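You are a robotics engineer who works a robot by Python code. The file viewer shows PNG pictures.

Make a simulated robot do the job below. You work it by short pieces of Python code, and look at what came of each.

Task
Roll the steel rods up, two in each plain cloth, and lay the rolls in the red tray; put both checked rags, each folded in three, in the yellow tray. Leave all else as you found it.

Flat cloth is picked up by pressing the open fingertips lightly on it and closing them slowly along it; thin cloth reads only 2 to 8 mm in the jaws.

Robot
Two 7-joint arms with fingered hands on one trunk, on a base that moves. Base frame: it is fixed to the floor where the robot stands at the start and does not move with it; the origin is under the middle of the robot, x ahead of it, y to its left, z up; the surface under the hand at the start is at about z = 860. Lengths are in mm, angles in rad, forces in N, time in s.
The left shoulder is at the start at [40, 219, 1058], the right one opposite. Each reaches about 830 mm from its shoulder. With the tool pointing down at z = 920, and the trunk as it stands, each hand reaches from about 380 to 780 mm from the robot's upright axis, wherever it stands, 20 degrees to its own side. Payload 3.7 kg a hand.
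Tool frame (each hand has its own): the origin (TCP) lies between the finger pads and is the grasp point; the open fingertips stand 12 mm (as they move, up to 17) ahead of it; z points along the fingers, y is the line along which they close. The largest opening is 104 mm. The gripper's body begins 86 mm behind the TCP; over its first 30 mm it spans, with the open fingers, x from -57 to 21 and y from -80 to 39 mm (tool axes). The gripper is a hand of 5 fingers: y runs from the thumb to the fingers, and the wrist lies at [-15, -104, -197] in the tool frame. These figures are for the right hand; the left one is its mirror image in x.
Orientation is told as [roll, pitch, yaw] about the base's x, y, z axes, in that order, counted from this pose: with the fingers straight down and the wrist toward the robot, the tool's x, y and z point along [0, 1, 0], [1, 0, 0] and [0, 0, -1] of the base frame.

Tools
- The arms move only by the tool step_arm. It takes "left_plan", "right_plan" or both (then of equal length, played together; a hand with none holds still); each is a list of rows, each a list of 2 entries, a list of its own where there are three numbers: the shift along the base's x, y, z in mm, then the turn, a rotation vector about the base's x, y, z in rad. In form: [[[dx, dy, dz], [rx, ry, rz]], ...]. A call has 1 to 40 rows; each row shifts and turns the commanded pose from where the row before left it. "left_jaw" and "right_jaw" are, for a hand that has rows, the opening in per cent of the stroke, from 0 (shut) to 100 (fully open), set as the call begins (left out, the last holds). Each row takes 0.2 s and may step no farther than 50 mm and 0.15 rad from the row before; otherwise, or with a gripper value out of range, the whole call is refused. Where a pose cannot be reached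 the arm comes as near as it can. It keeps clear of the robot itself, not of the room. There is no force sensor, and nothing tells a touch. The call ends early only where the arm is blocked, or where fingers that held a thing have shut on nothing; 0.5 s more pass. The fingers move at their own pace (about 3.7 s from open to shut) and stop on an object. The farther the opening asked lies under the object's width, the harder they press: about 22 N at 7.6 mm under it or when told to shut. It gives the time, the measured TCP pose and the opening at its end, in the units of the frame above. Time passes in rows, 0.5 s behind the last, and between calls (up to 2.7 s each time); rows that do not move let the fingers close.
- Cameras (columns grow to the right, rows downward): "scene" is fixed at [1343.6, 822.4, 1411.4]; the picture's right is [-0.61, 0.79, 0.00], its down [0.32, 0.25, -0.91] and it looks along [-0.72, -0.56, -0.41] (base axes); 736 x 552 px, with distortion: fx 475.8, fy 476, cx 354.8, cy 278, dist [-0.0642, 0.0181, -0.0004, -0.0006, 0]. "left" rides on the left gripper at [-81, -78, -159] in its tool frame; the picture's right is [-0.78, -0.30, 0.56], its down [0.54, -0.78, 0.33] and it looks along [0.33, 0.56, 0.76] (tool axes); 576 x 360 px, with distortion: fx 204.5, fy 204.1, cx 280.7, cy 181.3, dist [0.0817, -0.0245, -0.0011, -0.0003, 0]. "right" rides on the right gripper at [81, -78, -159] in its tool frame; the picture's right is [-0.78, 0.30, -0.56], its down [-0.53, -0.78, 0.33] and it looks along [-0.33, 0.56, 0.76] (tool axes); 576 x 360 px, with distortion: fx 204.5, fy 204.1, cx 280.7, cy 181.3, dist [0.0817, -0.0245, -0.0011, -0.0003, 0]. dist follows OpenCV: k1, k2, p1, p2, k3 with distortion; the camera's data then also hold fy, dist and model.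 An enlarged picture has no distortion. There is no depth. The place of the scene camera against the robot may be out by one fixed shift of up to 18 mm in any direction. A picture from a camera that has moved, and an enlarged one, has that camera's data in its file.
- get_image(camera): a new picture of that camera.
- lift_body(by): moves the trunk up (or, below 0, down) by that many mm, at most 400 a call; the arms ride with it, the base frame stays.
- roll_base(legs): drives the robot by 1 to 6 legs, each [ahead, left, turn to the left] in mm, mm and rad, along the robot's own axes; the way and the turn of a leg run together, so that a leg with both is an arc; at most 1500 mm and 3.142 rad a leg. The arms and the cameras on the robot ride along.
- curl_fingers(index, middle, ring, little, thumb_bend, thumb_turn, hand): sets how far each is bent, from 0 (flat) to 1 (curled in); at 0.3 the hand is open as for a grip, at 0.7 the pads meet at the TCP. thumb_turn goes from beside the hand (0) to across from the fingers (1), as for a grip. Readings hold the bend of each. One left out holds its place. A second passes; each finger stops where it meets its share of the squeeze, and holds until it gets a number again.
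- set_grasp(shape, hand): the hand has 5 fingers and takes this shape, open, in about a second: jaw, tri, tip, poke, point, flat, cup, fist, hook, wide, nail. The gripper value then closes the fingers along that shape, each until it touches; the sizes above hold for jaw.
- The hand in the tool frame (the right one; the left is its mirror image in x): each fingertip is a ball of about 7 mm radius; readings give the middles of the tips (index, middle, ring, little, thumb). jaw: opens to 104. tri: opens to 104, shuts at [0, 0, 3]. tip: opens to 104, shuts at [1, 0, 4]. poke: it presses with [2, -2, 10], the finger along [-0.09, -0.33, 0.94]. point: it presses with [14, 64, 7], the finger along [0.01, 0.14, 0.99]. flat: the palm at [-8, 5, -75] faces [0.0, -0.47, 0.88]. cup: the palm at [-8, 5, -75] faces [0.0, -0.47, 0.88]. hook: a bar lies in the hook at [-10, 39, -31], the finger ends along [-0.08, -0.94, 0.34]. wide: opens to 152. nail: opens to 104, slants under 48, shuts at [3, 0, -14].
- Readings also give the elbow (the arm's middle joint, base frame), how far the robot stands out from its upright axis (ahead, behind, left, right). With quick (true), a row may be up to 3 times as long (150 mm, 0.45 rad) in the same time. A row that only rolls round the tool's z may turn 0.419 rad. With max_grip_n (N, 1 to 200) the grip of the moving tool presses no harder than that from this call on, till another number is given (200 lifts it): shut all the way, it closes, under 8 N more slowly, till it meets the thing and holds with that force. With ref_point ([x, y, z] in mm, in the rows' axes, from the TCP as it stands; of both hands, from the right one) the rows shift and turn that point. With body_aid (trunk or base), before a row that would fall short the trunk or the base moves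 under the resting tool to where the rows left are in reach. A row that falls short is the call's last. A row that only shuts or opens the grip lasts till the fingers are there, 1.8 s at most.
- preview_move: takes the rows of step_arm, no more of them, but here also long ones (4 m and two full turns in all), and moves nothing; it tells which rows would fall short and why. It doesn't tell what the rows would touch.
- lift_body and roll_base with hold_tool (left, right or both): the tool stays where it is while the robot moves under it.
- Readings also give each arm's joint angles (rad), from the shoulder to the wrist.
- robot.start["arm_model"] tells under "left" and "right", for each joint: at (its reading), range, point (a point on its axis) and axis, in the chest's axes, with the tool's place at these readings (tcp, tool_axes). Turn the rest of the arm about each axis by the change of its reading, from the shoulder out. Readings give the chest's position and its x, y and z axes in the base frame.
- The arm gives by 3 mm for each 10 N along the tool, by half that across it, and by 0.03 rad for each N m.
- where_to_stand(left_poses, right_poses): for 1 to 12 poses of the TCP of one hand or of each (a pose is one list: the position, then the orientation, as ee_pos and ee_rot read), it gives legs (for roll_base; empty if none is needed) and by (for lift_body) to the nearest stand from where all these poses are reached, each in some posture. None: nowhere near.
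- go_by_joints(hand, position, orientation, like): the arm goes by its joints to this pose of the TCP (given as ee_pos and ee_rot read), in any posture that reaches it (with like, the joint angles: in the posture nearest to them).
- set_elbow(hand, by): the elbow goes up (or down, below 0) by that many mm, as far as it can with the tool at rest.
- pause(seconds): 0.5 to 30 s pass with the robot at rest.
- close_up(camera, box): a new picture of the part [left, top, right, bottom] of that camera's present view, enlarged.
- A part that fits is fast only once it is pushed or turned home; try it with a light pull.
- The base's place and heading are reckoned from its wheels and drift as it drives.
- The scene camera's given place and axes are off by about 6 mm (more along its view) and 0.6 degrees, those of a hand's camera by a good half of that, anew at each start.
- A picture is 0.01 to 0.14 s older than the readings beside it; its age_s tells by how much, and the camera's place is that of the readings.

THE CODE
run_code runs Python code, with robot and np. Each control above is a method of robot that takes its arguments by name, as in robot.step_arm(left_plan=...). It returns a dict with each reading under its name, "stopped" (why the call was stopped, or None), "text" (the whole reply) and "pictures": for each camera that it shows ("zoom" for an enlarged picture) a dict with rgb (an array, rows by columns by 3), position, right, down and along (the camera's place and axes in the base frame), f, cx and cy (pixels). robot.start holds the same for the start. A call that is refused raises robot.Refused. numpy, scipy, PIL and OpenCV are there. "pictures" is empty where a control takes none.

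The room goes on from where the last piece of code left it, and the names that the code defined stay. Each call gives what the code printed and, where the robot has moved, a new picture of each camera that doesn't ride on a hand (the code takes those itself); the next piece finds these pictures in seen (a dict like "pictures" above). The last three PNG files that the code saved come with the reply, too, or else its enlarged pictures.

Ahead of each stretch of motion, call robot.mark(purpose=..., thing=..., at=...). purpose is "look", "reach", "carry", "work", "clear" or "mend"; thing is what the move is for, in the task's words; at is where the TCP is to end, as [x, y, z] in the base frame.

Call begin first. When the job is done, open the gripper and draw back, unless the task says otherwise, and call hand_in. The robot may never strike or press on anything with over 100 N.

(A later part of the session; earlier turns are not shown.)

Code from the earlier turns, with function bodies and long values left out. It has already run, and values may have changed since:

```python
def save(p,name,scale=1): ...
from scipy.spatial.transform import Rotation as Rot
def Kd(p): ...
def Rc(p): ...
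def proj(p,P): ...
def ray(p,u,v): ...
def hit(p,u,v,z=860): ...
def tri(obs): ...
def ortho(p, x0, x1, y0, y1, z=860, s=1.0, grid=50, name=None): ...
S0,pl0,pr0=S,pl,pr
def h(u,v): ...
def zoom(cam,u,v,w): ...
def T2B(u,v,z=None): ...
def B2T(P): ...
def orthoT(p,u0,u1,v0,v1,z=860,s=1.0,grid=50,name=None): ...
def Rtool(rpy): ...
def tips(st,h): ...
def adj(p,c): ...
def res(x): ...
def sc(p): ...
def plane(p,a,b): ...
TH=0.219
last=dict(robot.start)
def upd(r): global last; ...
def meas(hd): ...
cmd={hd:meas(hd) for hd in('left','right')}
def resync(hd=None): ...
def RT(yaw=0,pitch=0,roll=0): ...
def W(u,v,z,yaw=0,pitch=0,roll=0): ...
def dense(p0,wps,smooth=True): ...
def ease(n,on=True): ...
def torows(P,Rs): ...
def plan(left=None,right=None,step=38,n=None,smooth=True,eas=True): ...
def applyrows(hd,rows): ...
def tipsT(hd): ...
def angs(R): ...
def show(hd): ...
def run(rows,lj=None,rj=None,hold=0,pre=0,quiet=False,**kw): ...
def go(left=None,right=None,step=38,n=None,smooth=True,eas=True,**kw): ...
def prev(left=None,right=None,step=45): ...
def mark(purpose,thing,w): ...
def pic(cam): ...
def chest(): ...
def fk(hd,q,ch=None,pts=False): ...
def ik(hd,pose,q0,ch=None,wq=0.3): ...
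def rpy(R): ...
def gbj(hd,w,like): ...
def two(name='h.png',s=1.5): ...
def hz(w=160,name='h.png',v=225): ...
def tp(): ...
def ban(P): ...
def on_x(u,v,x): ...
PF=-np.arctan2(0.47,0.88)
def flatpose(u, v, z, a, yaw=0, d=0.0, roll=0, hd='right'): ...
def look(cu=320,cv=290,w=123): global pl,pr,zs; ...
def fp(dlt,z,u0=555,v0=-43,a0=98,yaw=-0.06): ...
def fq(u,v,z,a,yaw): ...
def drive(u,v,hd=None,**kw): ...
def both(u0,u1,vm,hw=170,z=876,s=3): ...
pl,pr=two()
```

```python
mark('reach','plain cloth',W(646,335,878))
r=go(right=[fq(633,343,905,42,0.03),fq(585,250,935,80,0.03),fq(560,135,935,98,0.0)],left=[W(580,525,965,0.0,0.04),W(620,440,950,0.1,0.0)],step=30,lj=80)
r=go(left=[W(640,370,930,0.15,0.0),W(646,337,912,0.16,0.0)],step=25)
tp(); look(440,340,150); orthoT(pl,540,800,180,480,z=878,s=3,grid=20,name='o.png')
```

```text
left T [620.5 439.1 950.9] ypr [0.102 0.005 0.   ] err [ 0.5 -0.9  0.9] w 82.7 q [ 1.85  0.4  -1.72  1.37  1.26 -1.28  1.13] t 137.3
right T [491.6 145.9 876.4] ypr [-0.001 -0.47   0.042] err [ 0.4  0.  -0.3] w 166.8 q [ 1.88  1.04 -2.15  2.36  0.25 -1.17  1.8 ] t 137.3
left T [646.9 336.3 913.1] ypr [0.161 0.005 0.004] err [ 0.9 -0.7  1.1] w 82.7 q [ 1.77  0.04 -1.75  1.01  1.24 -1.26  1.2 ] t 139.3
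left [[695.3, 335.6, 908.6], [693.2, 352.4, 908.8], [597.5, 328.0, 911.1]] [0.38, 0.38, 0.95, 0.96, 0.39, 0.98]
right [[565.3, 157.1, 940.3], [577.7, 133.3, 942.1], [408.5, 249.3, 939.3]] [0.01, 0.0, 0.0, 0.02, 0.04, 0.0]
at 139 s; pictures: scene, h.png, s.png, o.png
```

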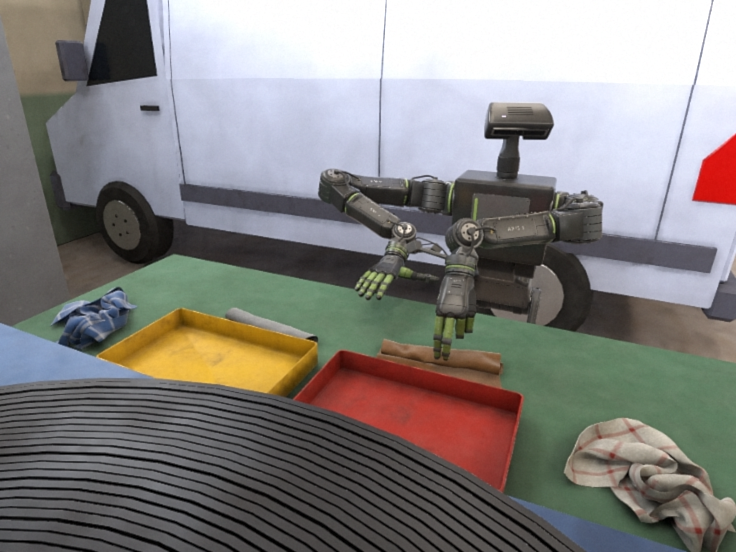

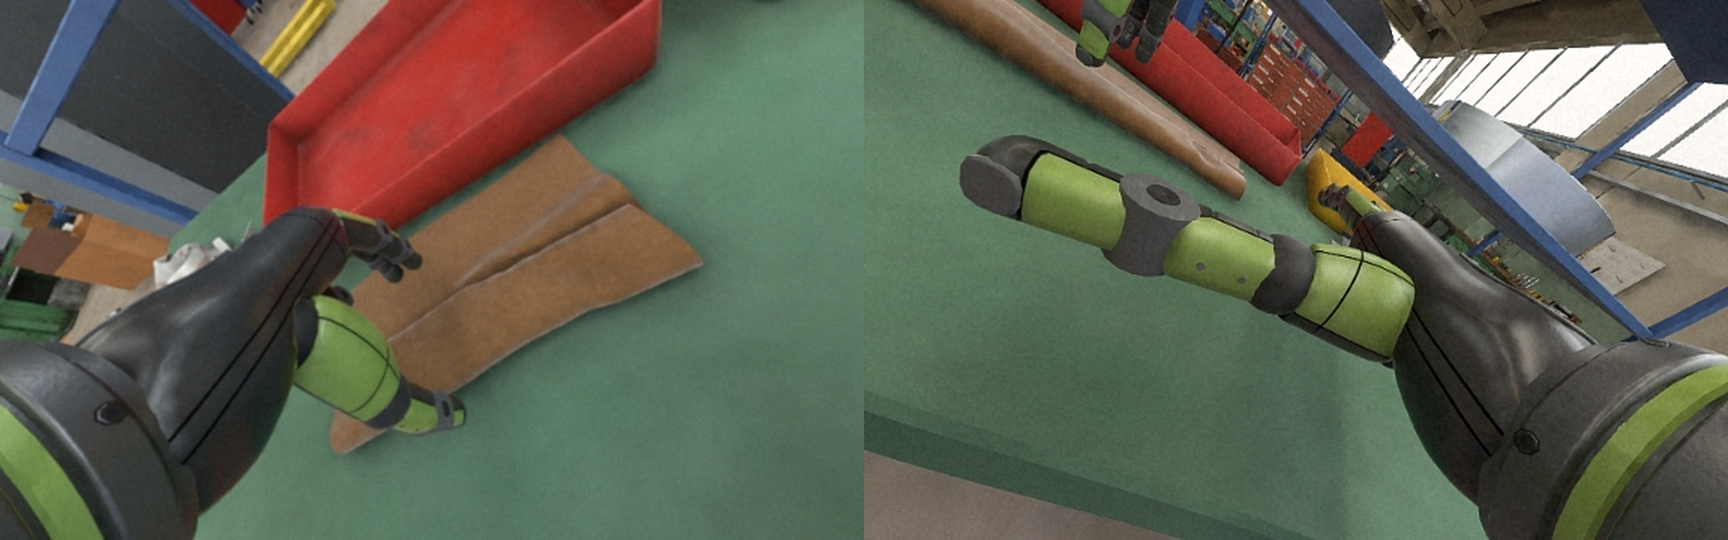

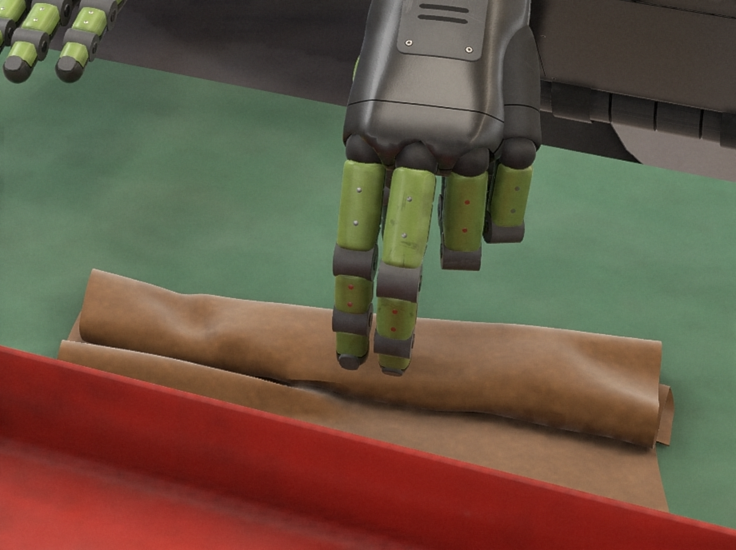

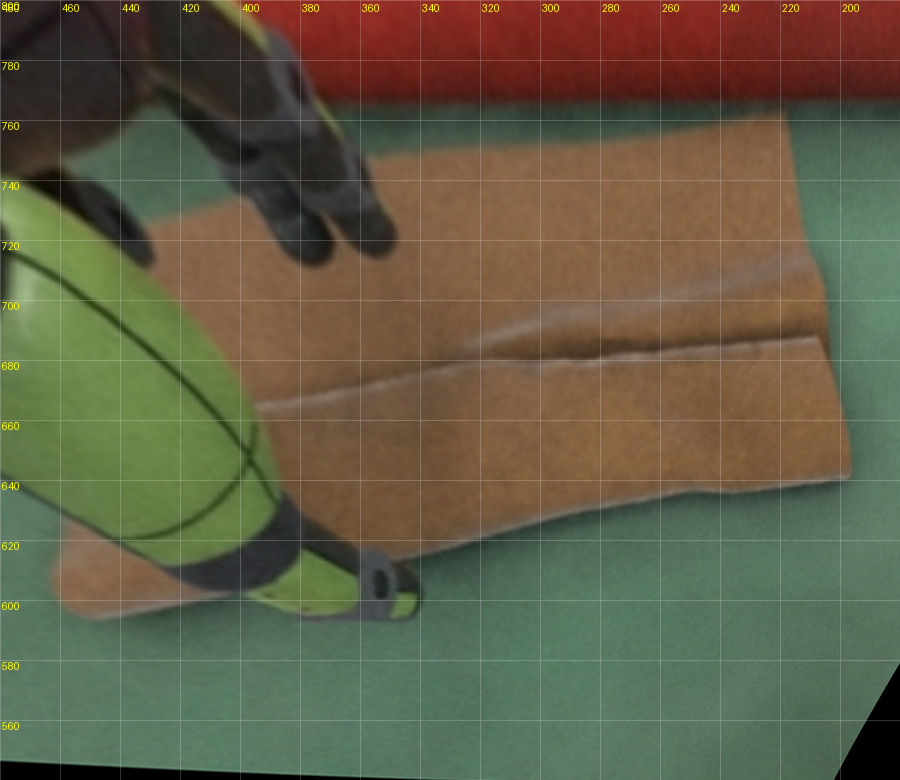

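```python
r=go(left=[W(646,337,877.5,0.17,-0.01)],n=4)
r=go(left=[cmd['left']],n=1,lj=0,max_grip_n=10,hold=4)
tp(); look(440,340,150); zl=zoom('left',290,210,200); save(zl,'l.png',1.5)
```

```text
left T [646.8 336.  878.5] ypr [ 0.17  -0.002  0.007] err [ 0.8 -1.   1. ] w 82.7 q [ 1.71  0.04 -1.78  1.03  1.18 -1.23  1.26] t 140.6
left T [646.7 336.  878.7] ypr [ 0.17  -0.002  0.007] err [ 0.7 -1.   1.2] w 17.6 q [ 1.71  0.04 -1.77  1.03  1.18 -1.23  1.26] t 145.1
left [[654.3, 327.3, 873.5], [651.2, 345.9, 874.7], [611.5, 329.4, 875.2]] [0.69, 0.7, 1.0, 1.0, 0.55, 1.0]
right [[565.3, 157.1, 940.4], [577.7, 133.3, 942.2], [408.5, 249.3, 939.4]] [0.01, 0.0, 0.0, 0.02, 0.03, 0.0]
at 145 s; pictures: scene, h.png, s.png, l.png
```

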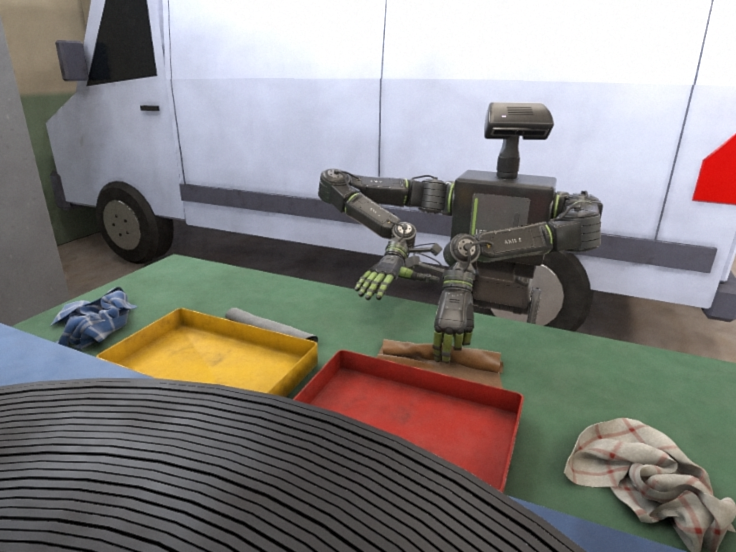

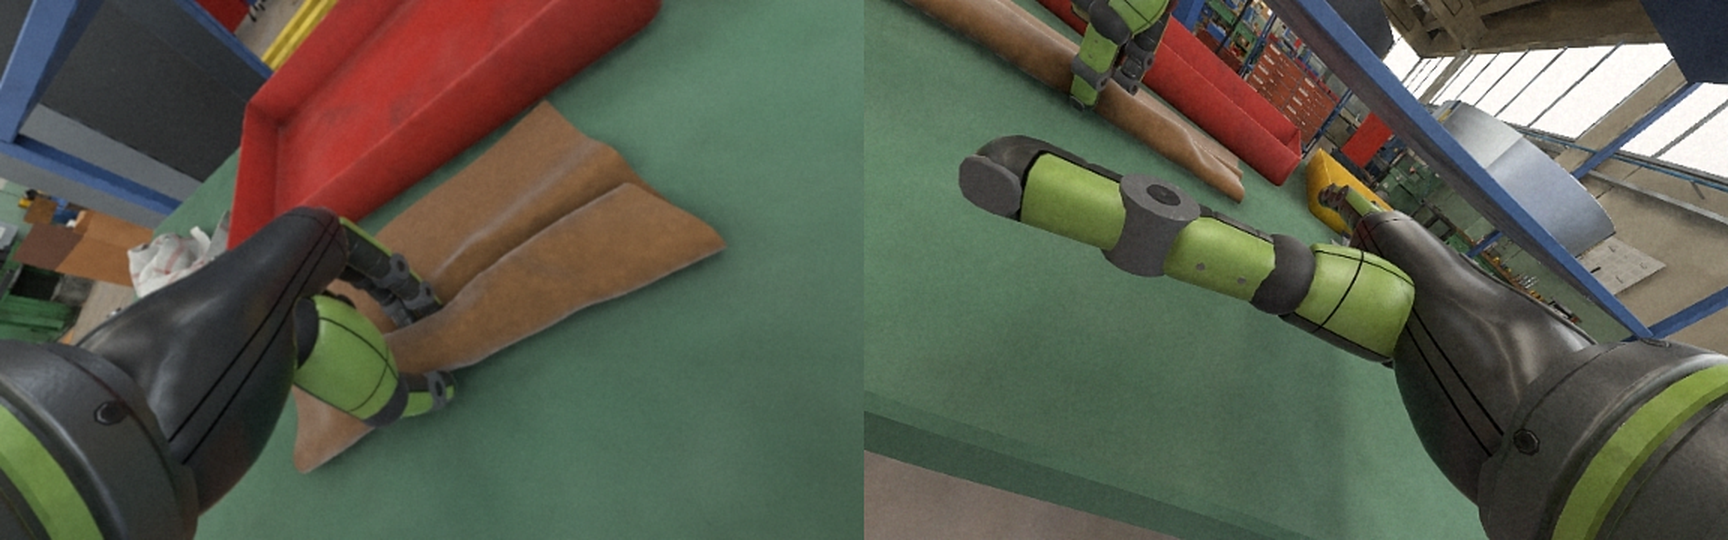

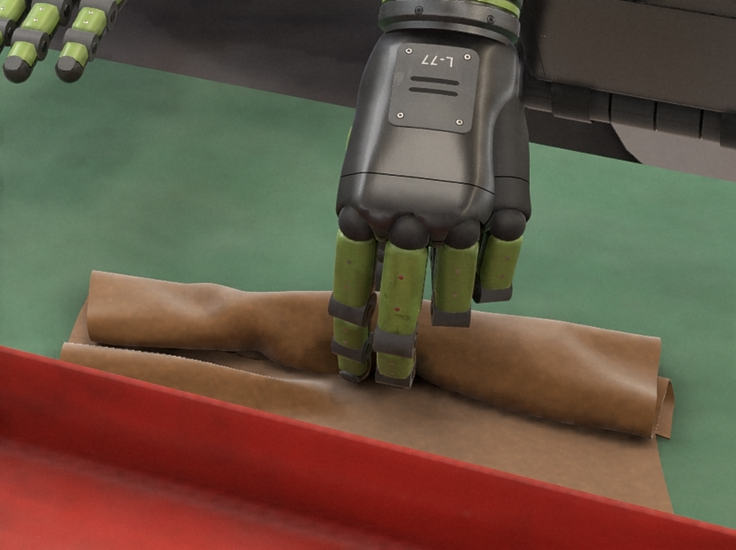

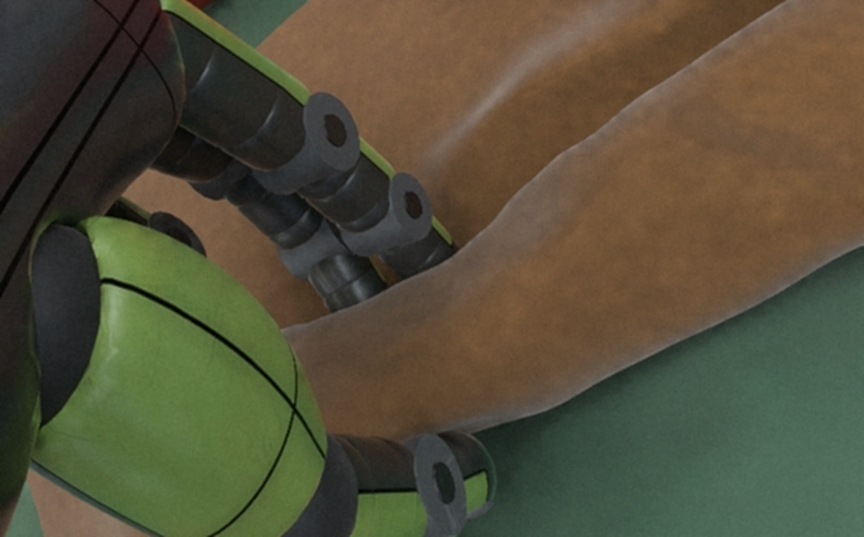

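```python
mark('work','plain cloth',W(535,333,878))
r=go(left=[W(640,336,881,0.15,-0.01),W(590,333,881,0.04,-0.01),W(535,333,878,-0.01,-0.01)],step=16)
tp(); look(450,330,170); orthoT(pl,440,720,180,480,z=874,s=3,grid=20,name='o.png')
```

```text
left T [537.2 331.9 885.8] ypr [-0.008 -0.014 -0.   ] err [ 2.2 -1.1  7.8] w 8.6 q [ 1.8   0.25 -1.78  1.64  1.12 -1.29  1.48] t 147.1
left [[539.1, 323.3, 881.4], [541.6, 340.0, 880.1], [503.6, 333.5, 881.2]] [0.7, 0.7, 0.99, 1.0, 0.55, 1.0]
right [[564.8, 157.0, 940.4], [577.2, 133.2, 942.2], [408.1, 249.2, 939.4]] [0.01, 0.0, 0.0, 0.02, 0.03, 0.0]
at 147 s; pictures: scene, h.png, s.png, o.png
```

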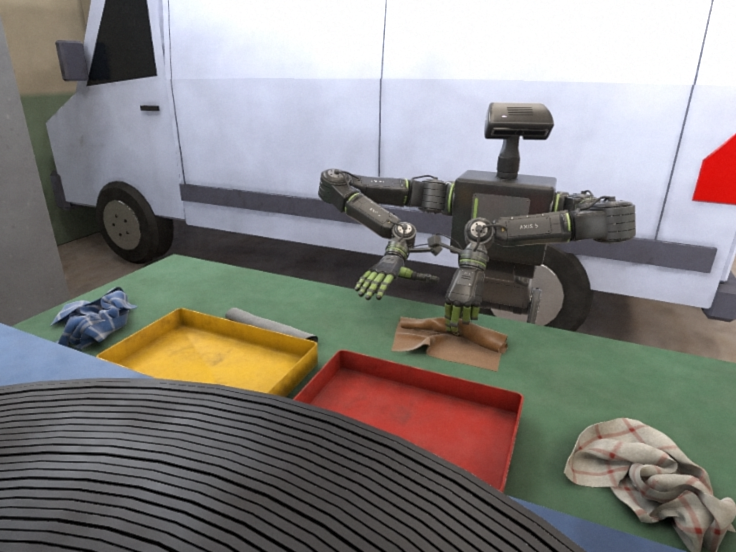

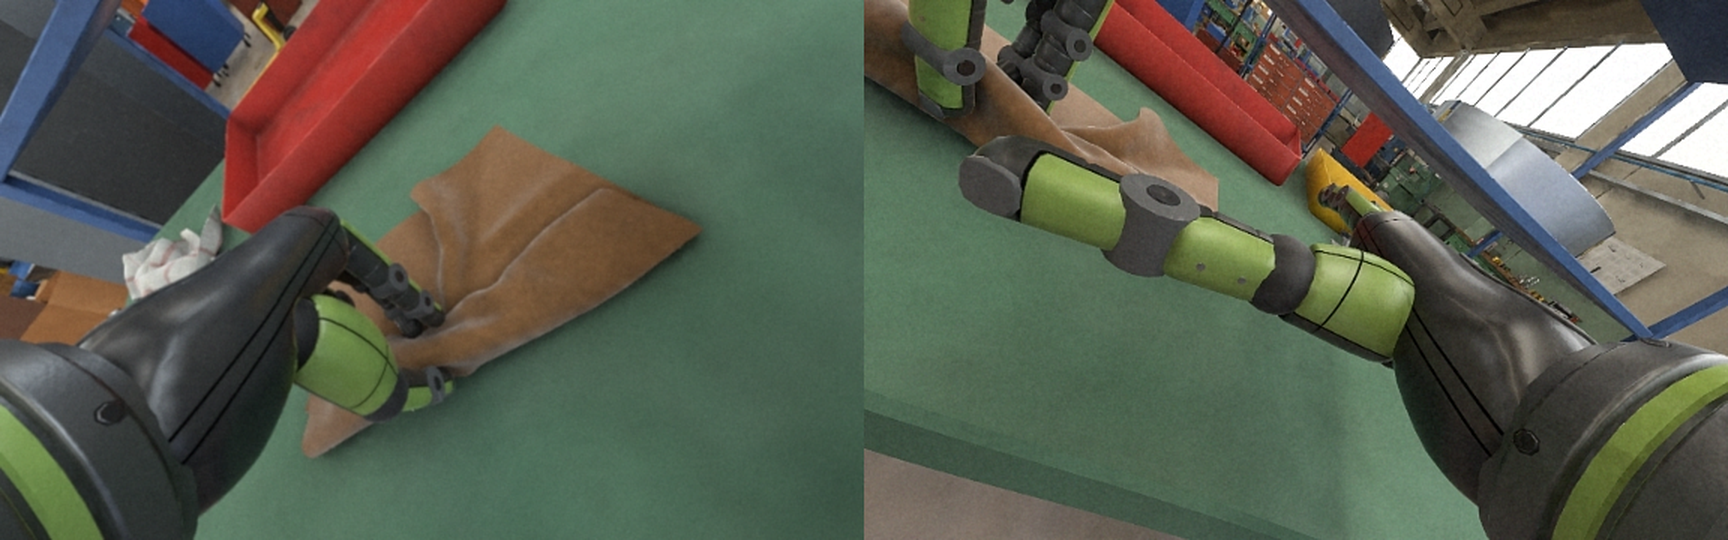

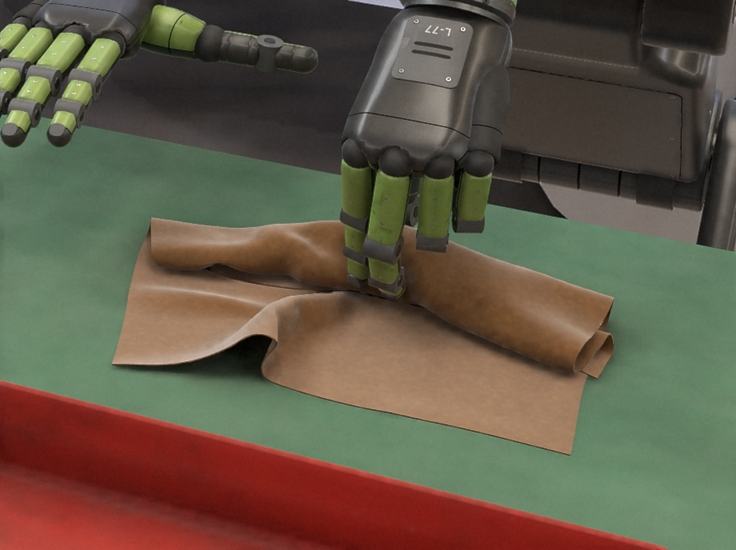

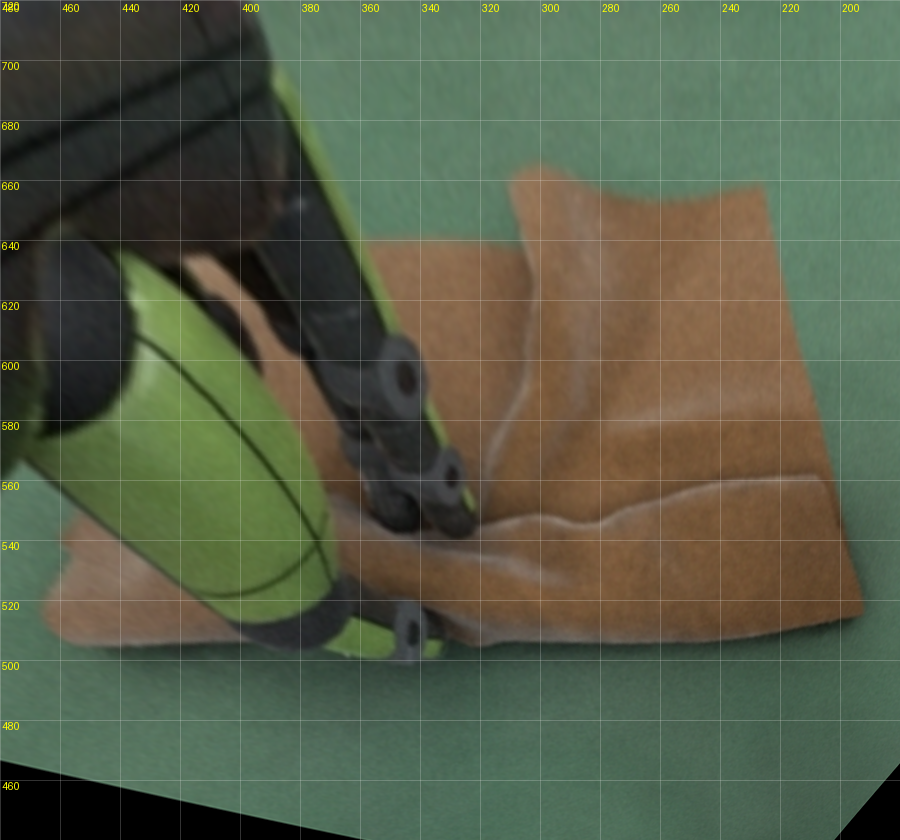

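```python
mark('clear','plain cloth',W(570,535,965))
r=go(left=[W(531,333,887,-0.01,-0.01)],n=4,eas=False,lj=55)
r=go(left=[W(531,336,912,-0.01,0.0),W(545,420,945,-0.02,0.02),W(570,535,965,-0.03,0.05)],step=34,lj=78)
look(450,330,170); orthoT(pl,440,720,180,480,z=874,s=3,grid=20,name='o.png')
```

```text
left T [531.2 332.1 888.1] ypr [-0.007 -0.005  0.005] err [ 0.2 -0.9  1.1] w 57.4 q [ 1.81  0.25 -1.78  1.66  1.13 -1.31  1.49] t 148.3
left T [570.3 534.4 965.3] ypr [-0.029  0.049  0.004] err [ 0.3 -0.6  0.3] w 81.8 q [ 1.9   0.73 -1.7   1.62  1.36 -1.26  0.9 ] t 151.0
at 151 s; pictures: scene, h.png, s.png, o.png
```

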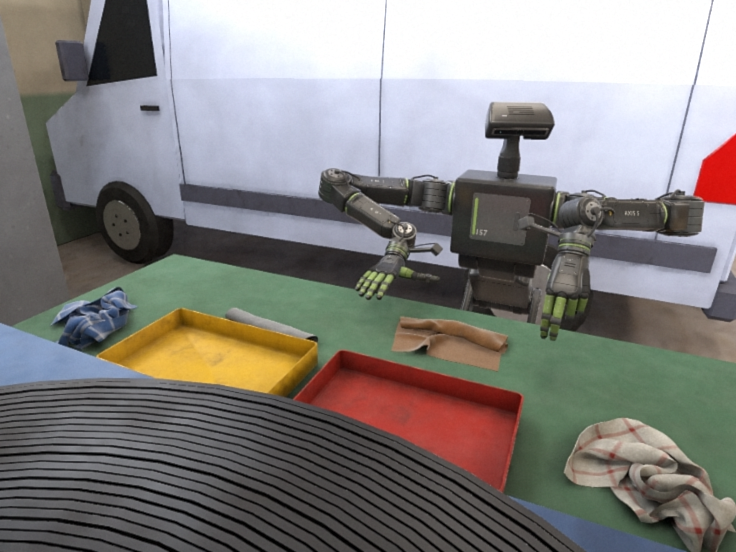

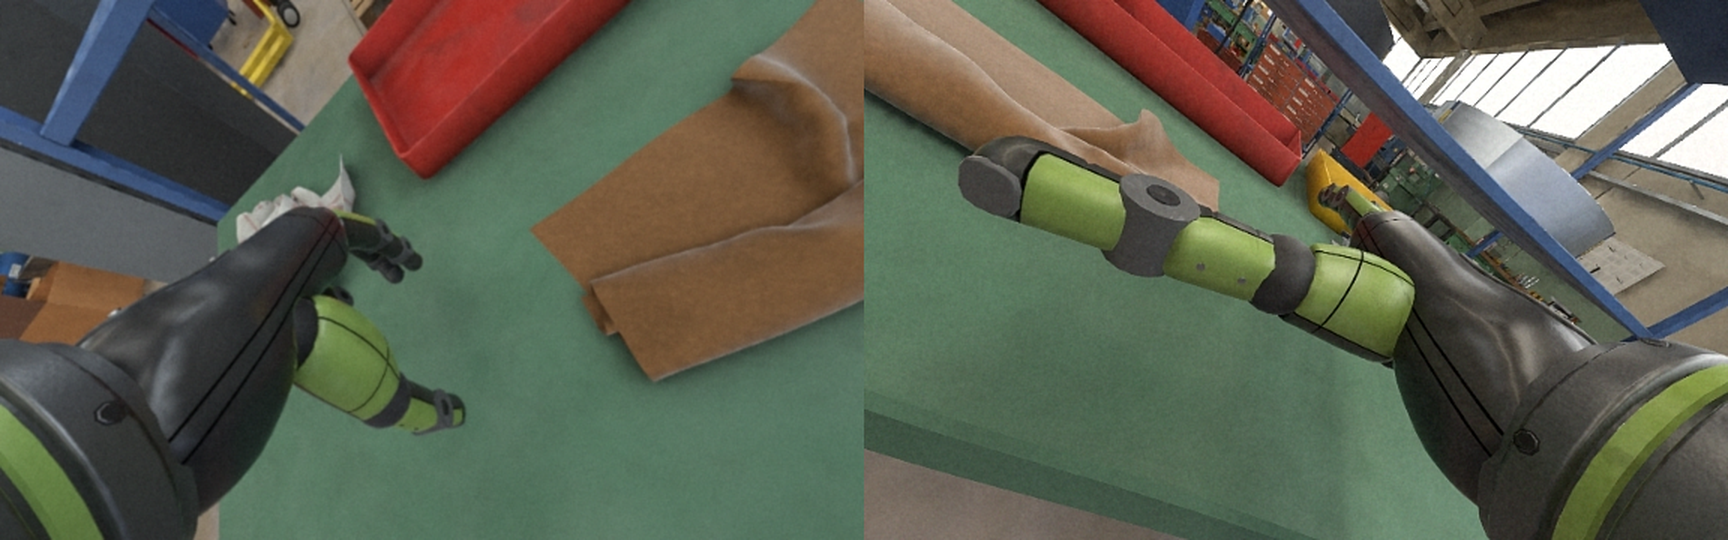

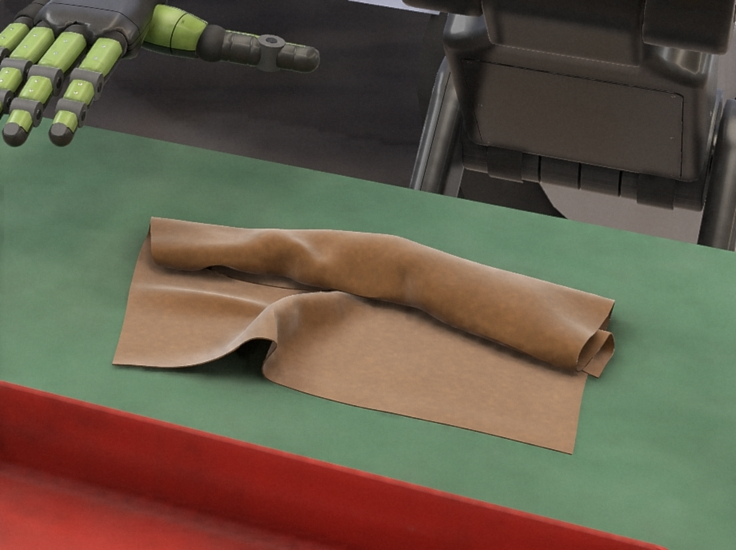

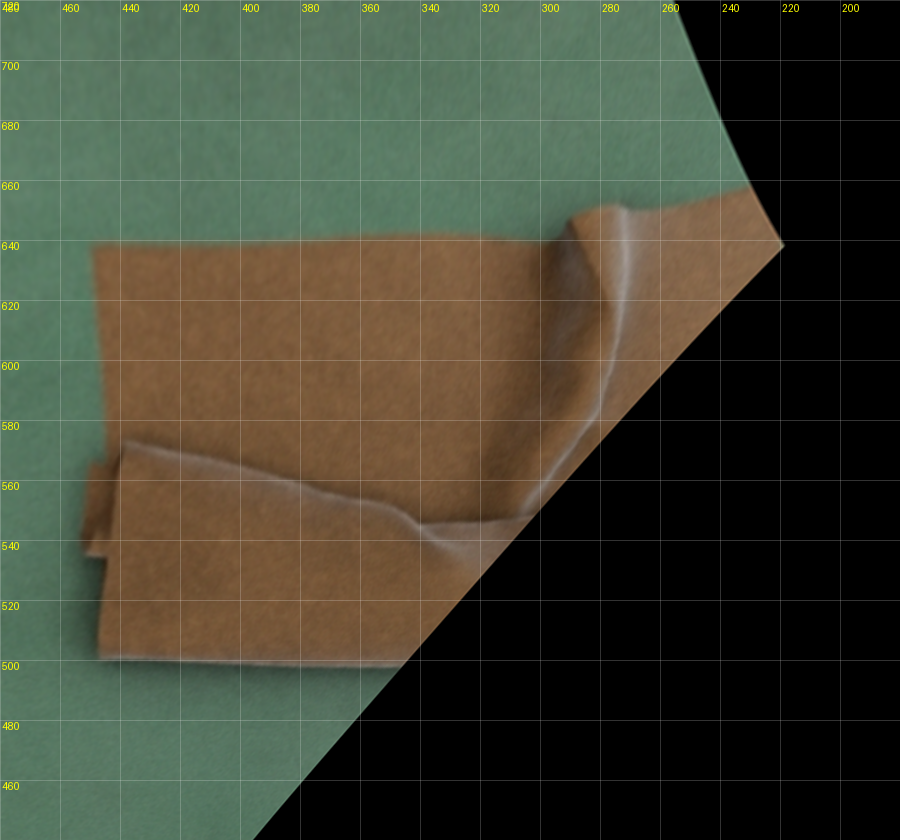

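```python
FT=np.array(last['right_fingertips'])
def tippose(u,v,z,yaw=0,d=-0.25,roll=0.0,i=1):
    R=RT(yaw,PF-d,roll); return (T2B(u,v,z)-R@FT[i],R)
mark('work','plain cloth',tippose(626,210,870.5))
r=go(right=[tippose(615,215,915,d=-0.2),tippose(634,240,890),tippose(634,240,870.5)],step=25)
r=go(right=[tippose(626,209,870.5)],n=4)
print(tipsT('right').round(1))
look(450,330,170)
```

```text
right T [535.4 251.6 825.6] ypr [ 0.003 -0.243  0.004] err [-0.1  0.2  0.2] w 167.2 q [ 1.79  0.56 -2.06  2.    0.61 -1.18  1.8 ] t 153.6
right T [527.7 220.5 825.8] ypr [ 0.005 -0.244  0.003] err [0.2 0.1 0.4] w 167.2 q [ 1.8   0.67 -2.08  2.06  0.58 -1.16  1.77] t 154.7
[[614.3 233.3 871.8]
 [627.9 209.8 871. ]
 [617.2 187.8 872.5]
 [591.5 166.  878. ]
 [461.3 327.  902.8]]
at 155 s; pictures: scene, h.png, s.png
```

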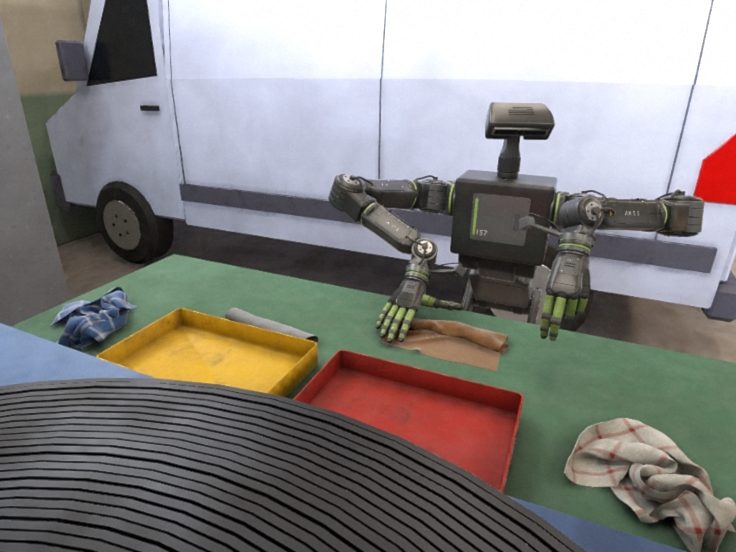

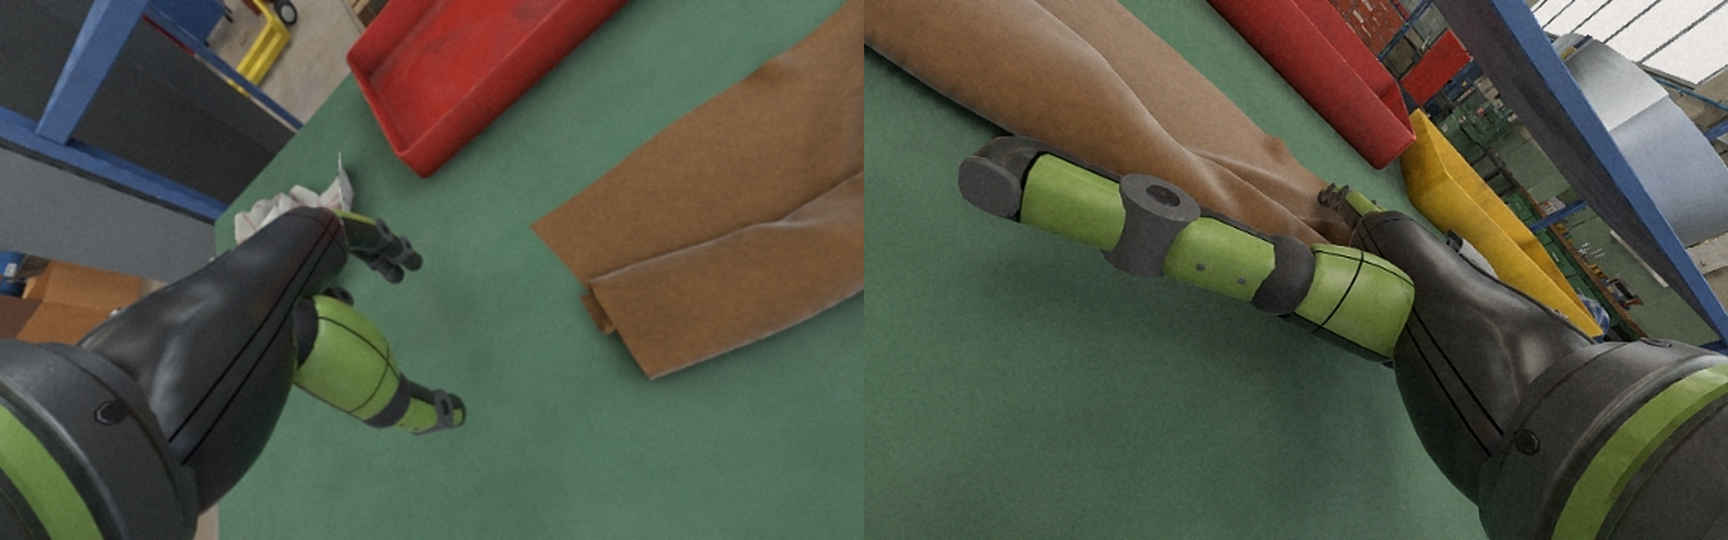

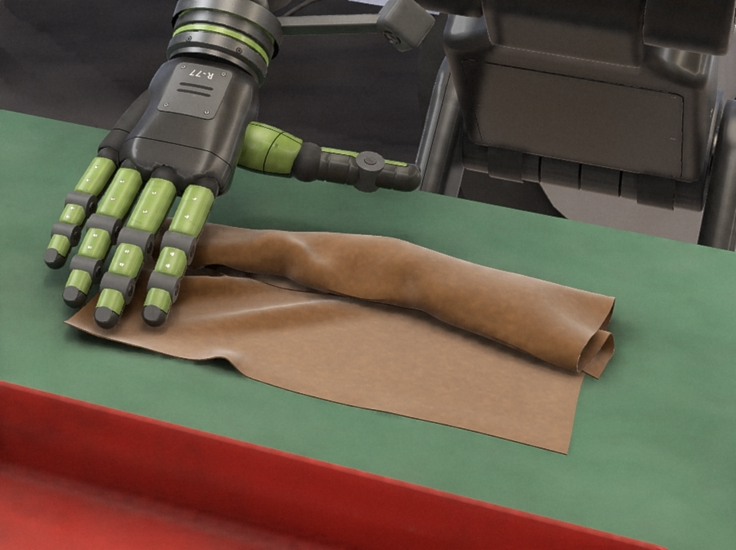

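```python
DD=-0.035; RL=0.025
mark('work','plain cloth',fq(574,343,875.5,43,0.0))
r=go(right=[tippose(618,215,900,d=-0.22),fq(545,300,918,98,0.0),fq(520,343,902,98,0.0),fq(519,343,876,98,0.0)],step=25)
r=go(right=[fq(574,343,875.3,43,0.0)],n=12)
print(tipsT('right').round(1),last['right_bend'])
look(450,330,170); orthoT(pl,480,720,180,480,z=878,s=3,grid=20,name='o.png')
```

```text
right T [450.  354.2 820.3] ypr [ 0.003 -0.462  0.025] err [0.3 0.7 2. ] w 167.6 q [ 1.64  0.2  -2.04  2.15  0.38 -1.71  2.15] t 156.9
right T [560.1 354.3 810.5] ypr [ 0.006 -0.462  0.019] err [ 0.7 -0.1  2.2] w 167.4 q [ 1.64  0.23 -2.05  1.8   0.37 -1.35  2.01] t 159.8
[[635.3 365.9 874.6]
 [646.1 343.7 875.2]
 [637.4 322.1 875.1]
 [612.7 300.2 876.5]
 [477.8 459.1 872.9]] [0.01, 0.0, 0.0, 0.0, 0.02, 0.0]
at 161 s; pictures: scene, h.png, s.png, o.png
```

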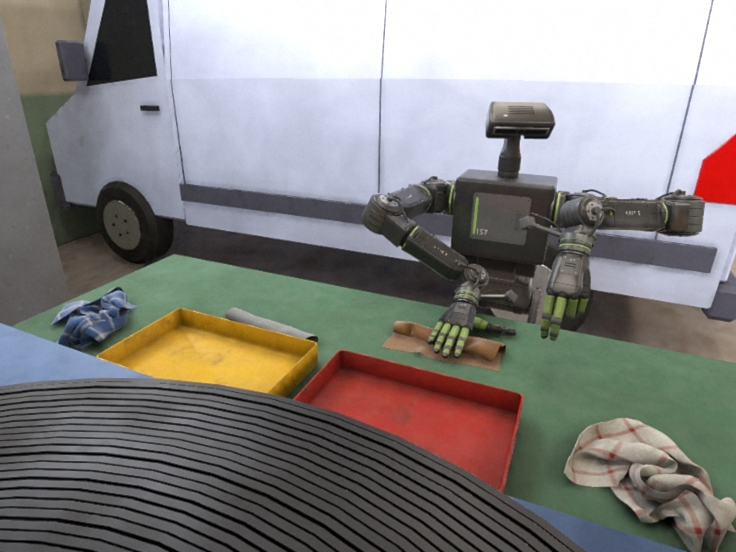

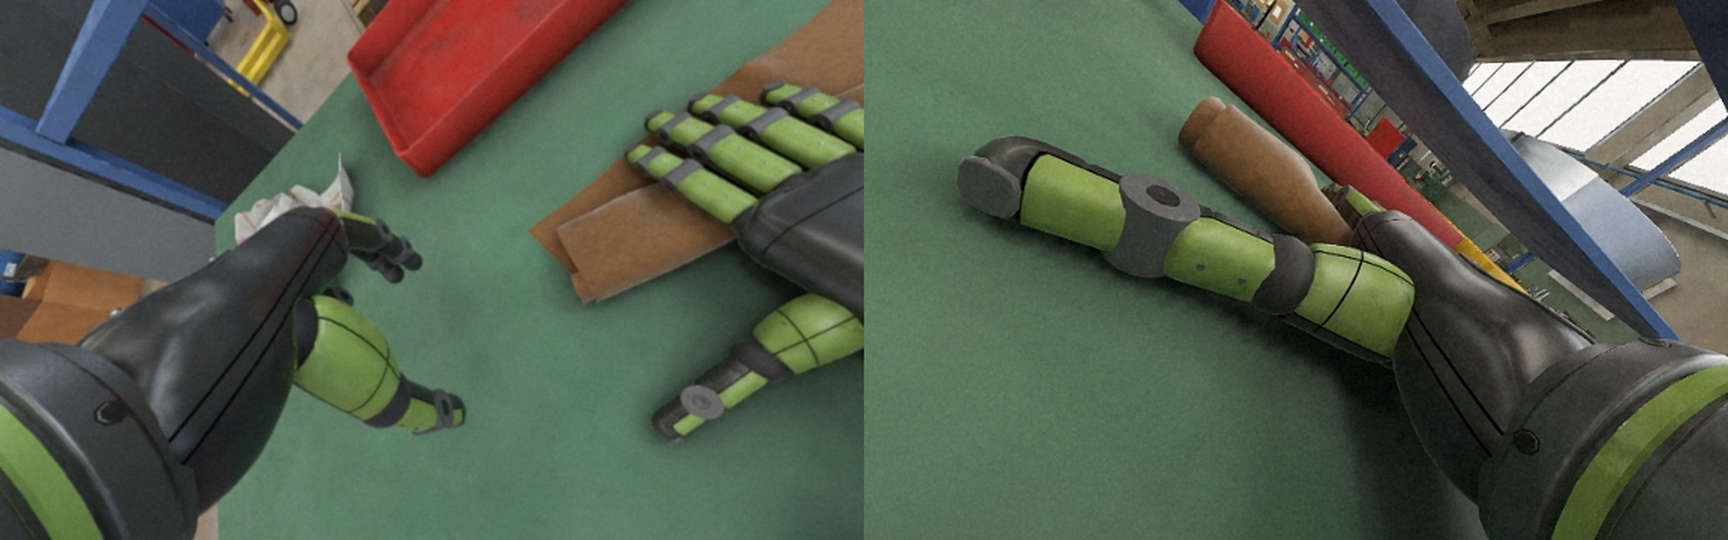

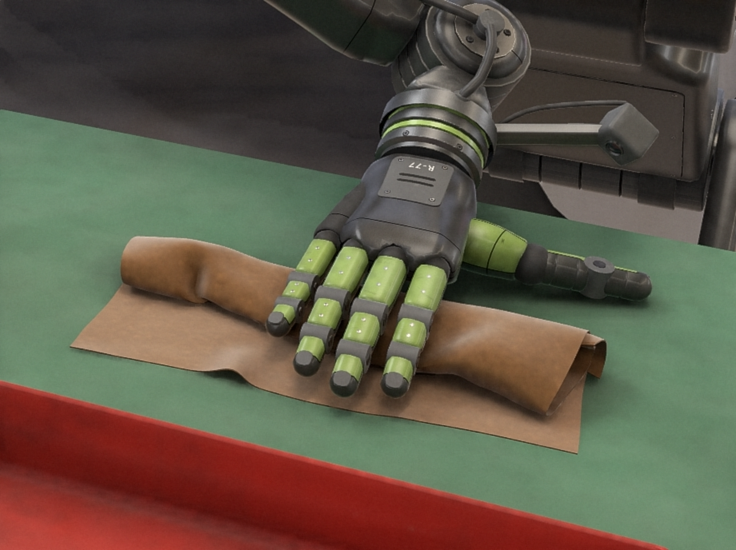

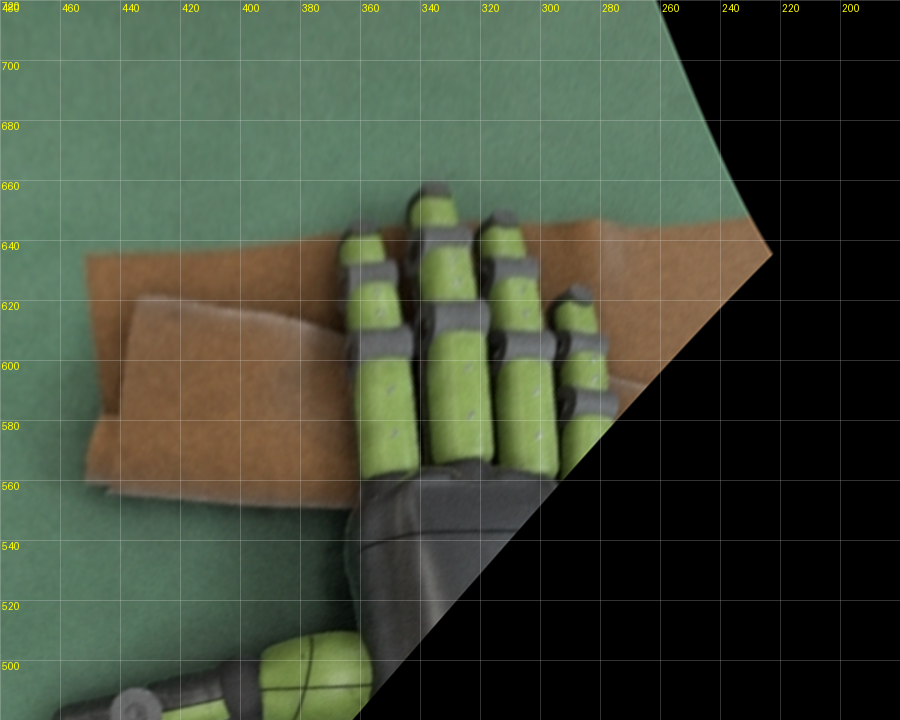

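```python
mark('work','plain cloth',fq(639,341,875.8,37,0.02))
r=go(right=[fq(574,343,899,44,0.0),fq(573,343,906,75,-0.01),fq(573,343,897,102,-0.02),fq(573,343,876.3,103,-0.02)],step=18)
r=go(right=[fq(639,342,875.8,37,0.03)],n=13)
print(tipsT('right').round(1),last['right_bend'])
look(440,340,170); orthoT(pl,520,760,180,480,z=878,s=3,grid=20,name='o.png')
```

```text
right T [498.9 355.6 820.6] ypr [-0.013 -0.462  0.024] err [-0.1  0.7  1.2] w 167.6 q [ 1.67  0.22 -2.05  2.01  0.4  -1.56  2.1 ] t 162.4
right T [630.6 353.6 809.5] ypr [ 0.034 -0.456  0.019] err [0.5 0.5 1.8] w 167.4 q [ 1.61  0.22 -2.01  1.53  0.39 -1.11  1.86] t 165.3
[[705.6 367.1 871.8]
 [716.4 344.6 874.1]
 [709.1 323.6 873.7]
 [685.2 300.  877.4]
 [545.7 456.2 872.4]] [0.02, 0.0, 0.0, 0.0, 0.02, 0.0]
at 165 s; pictures: scene, h.png, s.png, o.png
```

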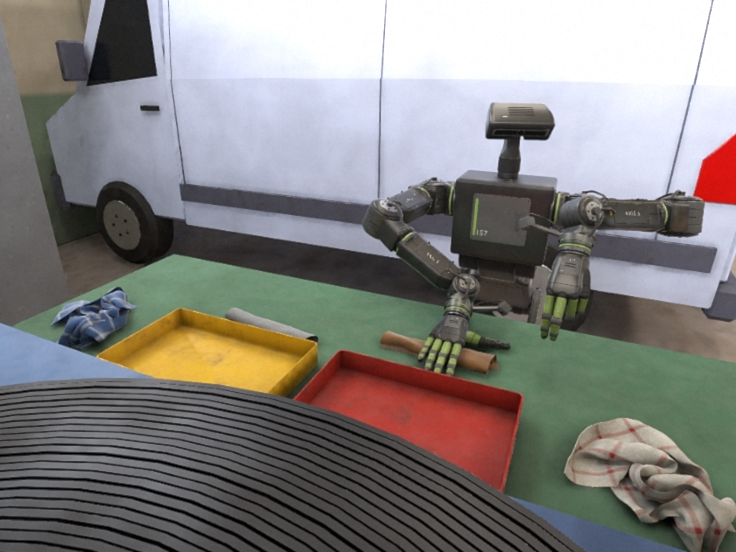

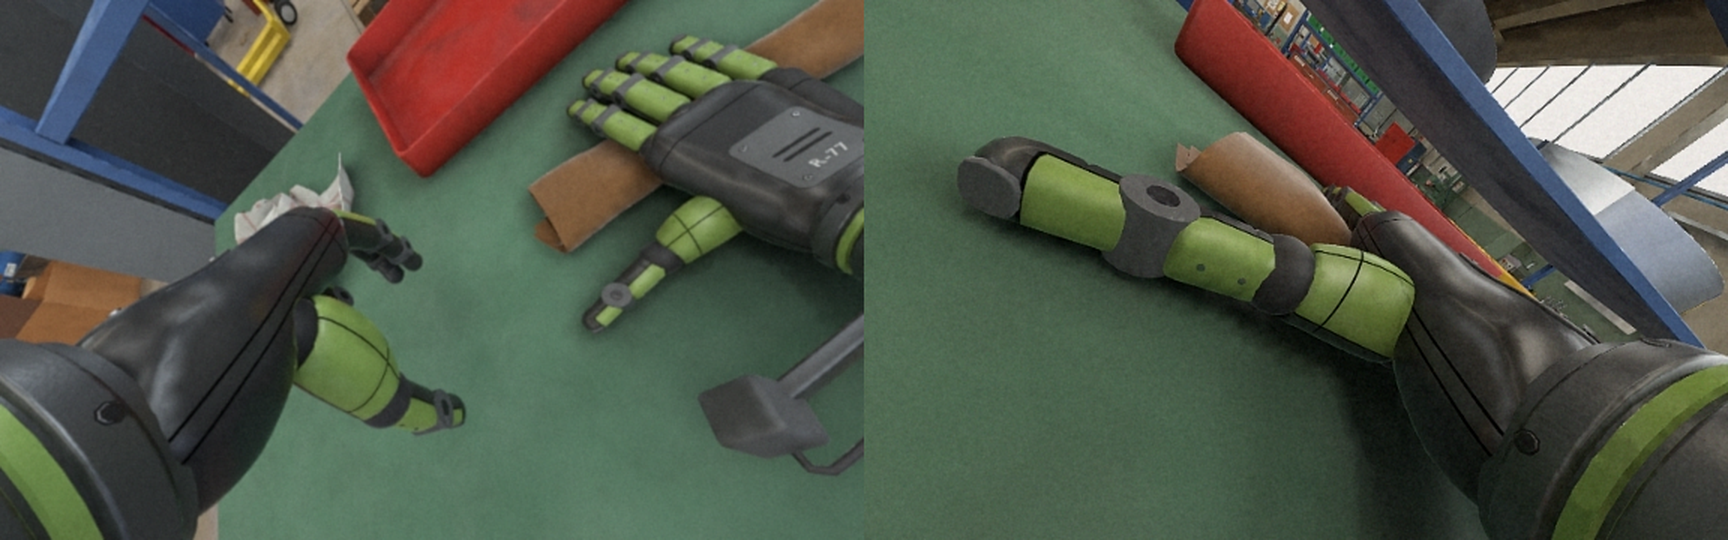

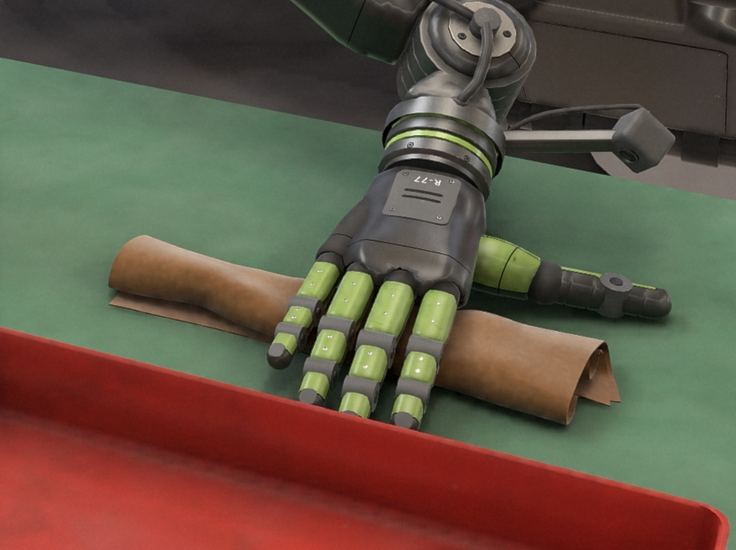

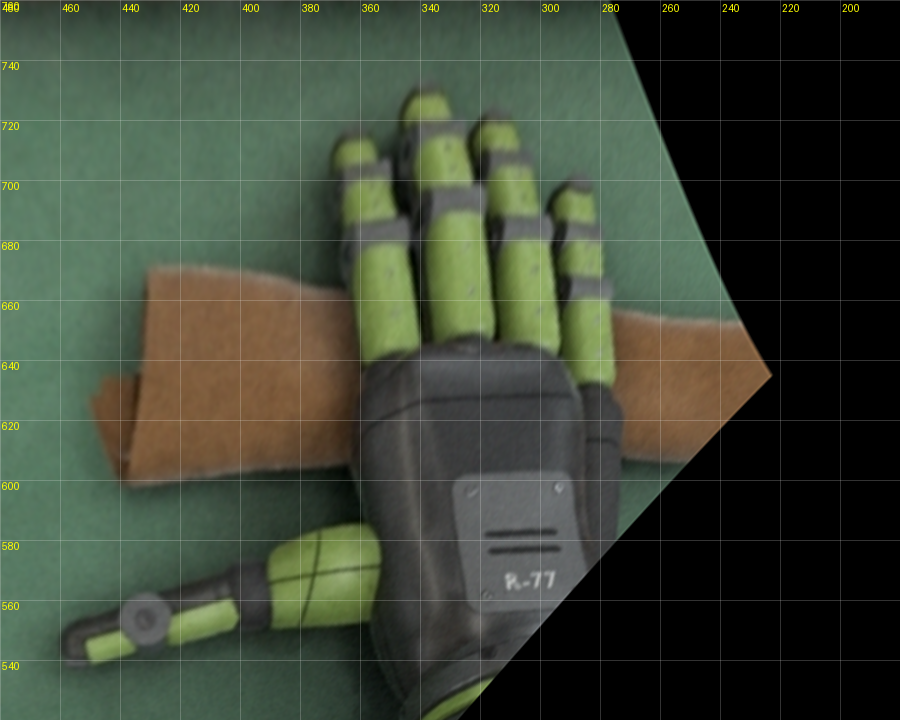

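```python
for nm,p_,uv,z in [('L foot end',pl0,(592,676),30),('L foot',pl0,(480,716),30),('L post',pl0,(548,682),40),('R foot end',pr0,(470,533),30),('R foot',pr0,(525,528),30),
   ('base',pl0,(925,620),250),('base',pl0,(965,545),250),('base',pl0,(1060,513),250),('base',pr0,(248,680),250),('base',pr0,(205,615),250),('base',pr0,(125,595),250)]:
    X=hit(p_,*h(*uv),z); print(nm,X.round(),B2T(X).round())
def chs(u,v,z=1058,th=0): 
    return (T2B(u,v,z),Rot.from_euler('z',TH+th).as_matrix())
for (u0,v0) in [(150,100),(170,120)]:
    q=last['left_joint angles']
    for w in [W(625,330,876),W(930,340,880,0,-0.1),W(930,340,880,0,-0.3),W(900,340,880,0,-0.1),W(900,340,880,0,-0.2),W(835,340,880,0,-0.1),W(698,-68,876,-0.16)]:
        q,e=ik('left',w,q,chs(u0,v0)); print(u0,B2T(w[0]).round(),q.round(2),round(e,1))
```

```text
L foot end [242. 924.  30.] [437. 850.  30.]
L foot [ 244. 1324.   30.] [ 526. 1240.   30.]
L post [ 262. 1057.   40.] [485. 975.  40.]
R foot end [ 574. -472.   30.] [ 457. -586.   30.]
R foot [ 647. -626.   30.] [ 496. -751.   30.]
base [191. 187. 250.] [227. 141. 250.]
base [261.  80. 250.] [273.  21. 250.]
base [262. -39. 250.] [248. -96. 250.]
base [ 226. -151.  250.] [ 188. -197.  250.]
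base [284. -47. 250.] [ 267. -108.  250.]
base [280.  56. 250.] [285.  -6. 250.]
150 [625. 330. 876.] [ 1.79  1.07 -1.78  2.12  1.06 -1.21  1.17] 0.0
150 [930. 340. 880.] [ 1.58  0.12 -1.52  0.13  1.51 -0.82  0.02] 5.1
150 [930. 340. 880.] [ 1.55  0.41 -1.61  0.73  1.16 -0.65  0.54] 0.0
150 [900. 340. 880.] [ 1.58  0.39 -1.56  0.68  1.31 -0.88  0.38] 0.0
150 [900. 340. 880.] [ 1.57  0.48 -1.59  0.87  1.17 -0.79  0.56] 0.0
150 [835. 340. 880.] [ 1.61  0.65 -1.61  1.22  1.14 -0.95  0.72] 0.0
150 [698. -68. 876.] [ 1.65 -0.19 -1.64  1.1   1.08 -1.28  1.23] 0.0
170 [625. 330. 876.] [ 1.79  1.05 -1.77  2.21  1.04 -1.26  1.27] 0.0
170 [930. 340. 880.] [ 1.58  0.3  -1.56  0.56  1.33 -0.87  0.35] 0.0
170 [930. 340. 880.] [ 1.53  0.47 -1.57  0.93  0.99 -0.72  0.72] 0.0
170 [900. 340. 880.] [ 1.57  0.46 -1.54  0.89  1.18 -0.93  0.55] 0.0
170 [900. 340. 880.] [ 1.55  0.53 -1.55  1.04  1.05 -0.86  0.7 ] 0.0
170 [835. 340. 880.] [ 1.58  0.67 -1.56  1.34  1.06 -1.02  0.81] 0.0
170 [698. -68. 876.] [ 1.62 -0.24 -1.59  1.11  1.02 -1.34  1.26] 0.0
at 165 s; pictures: none, as the robot has not moved
```

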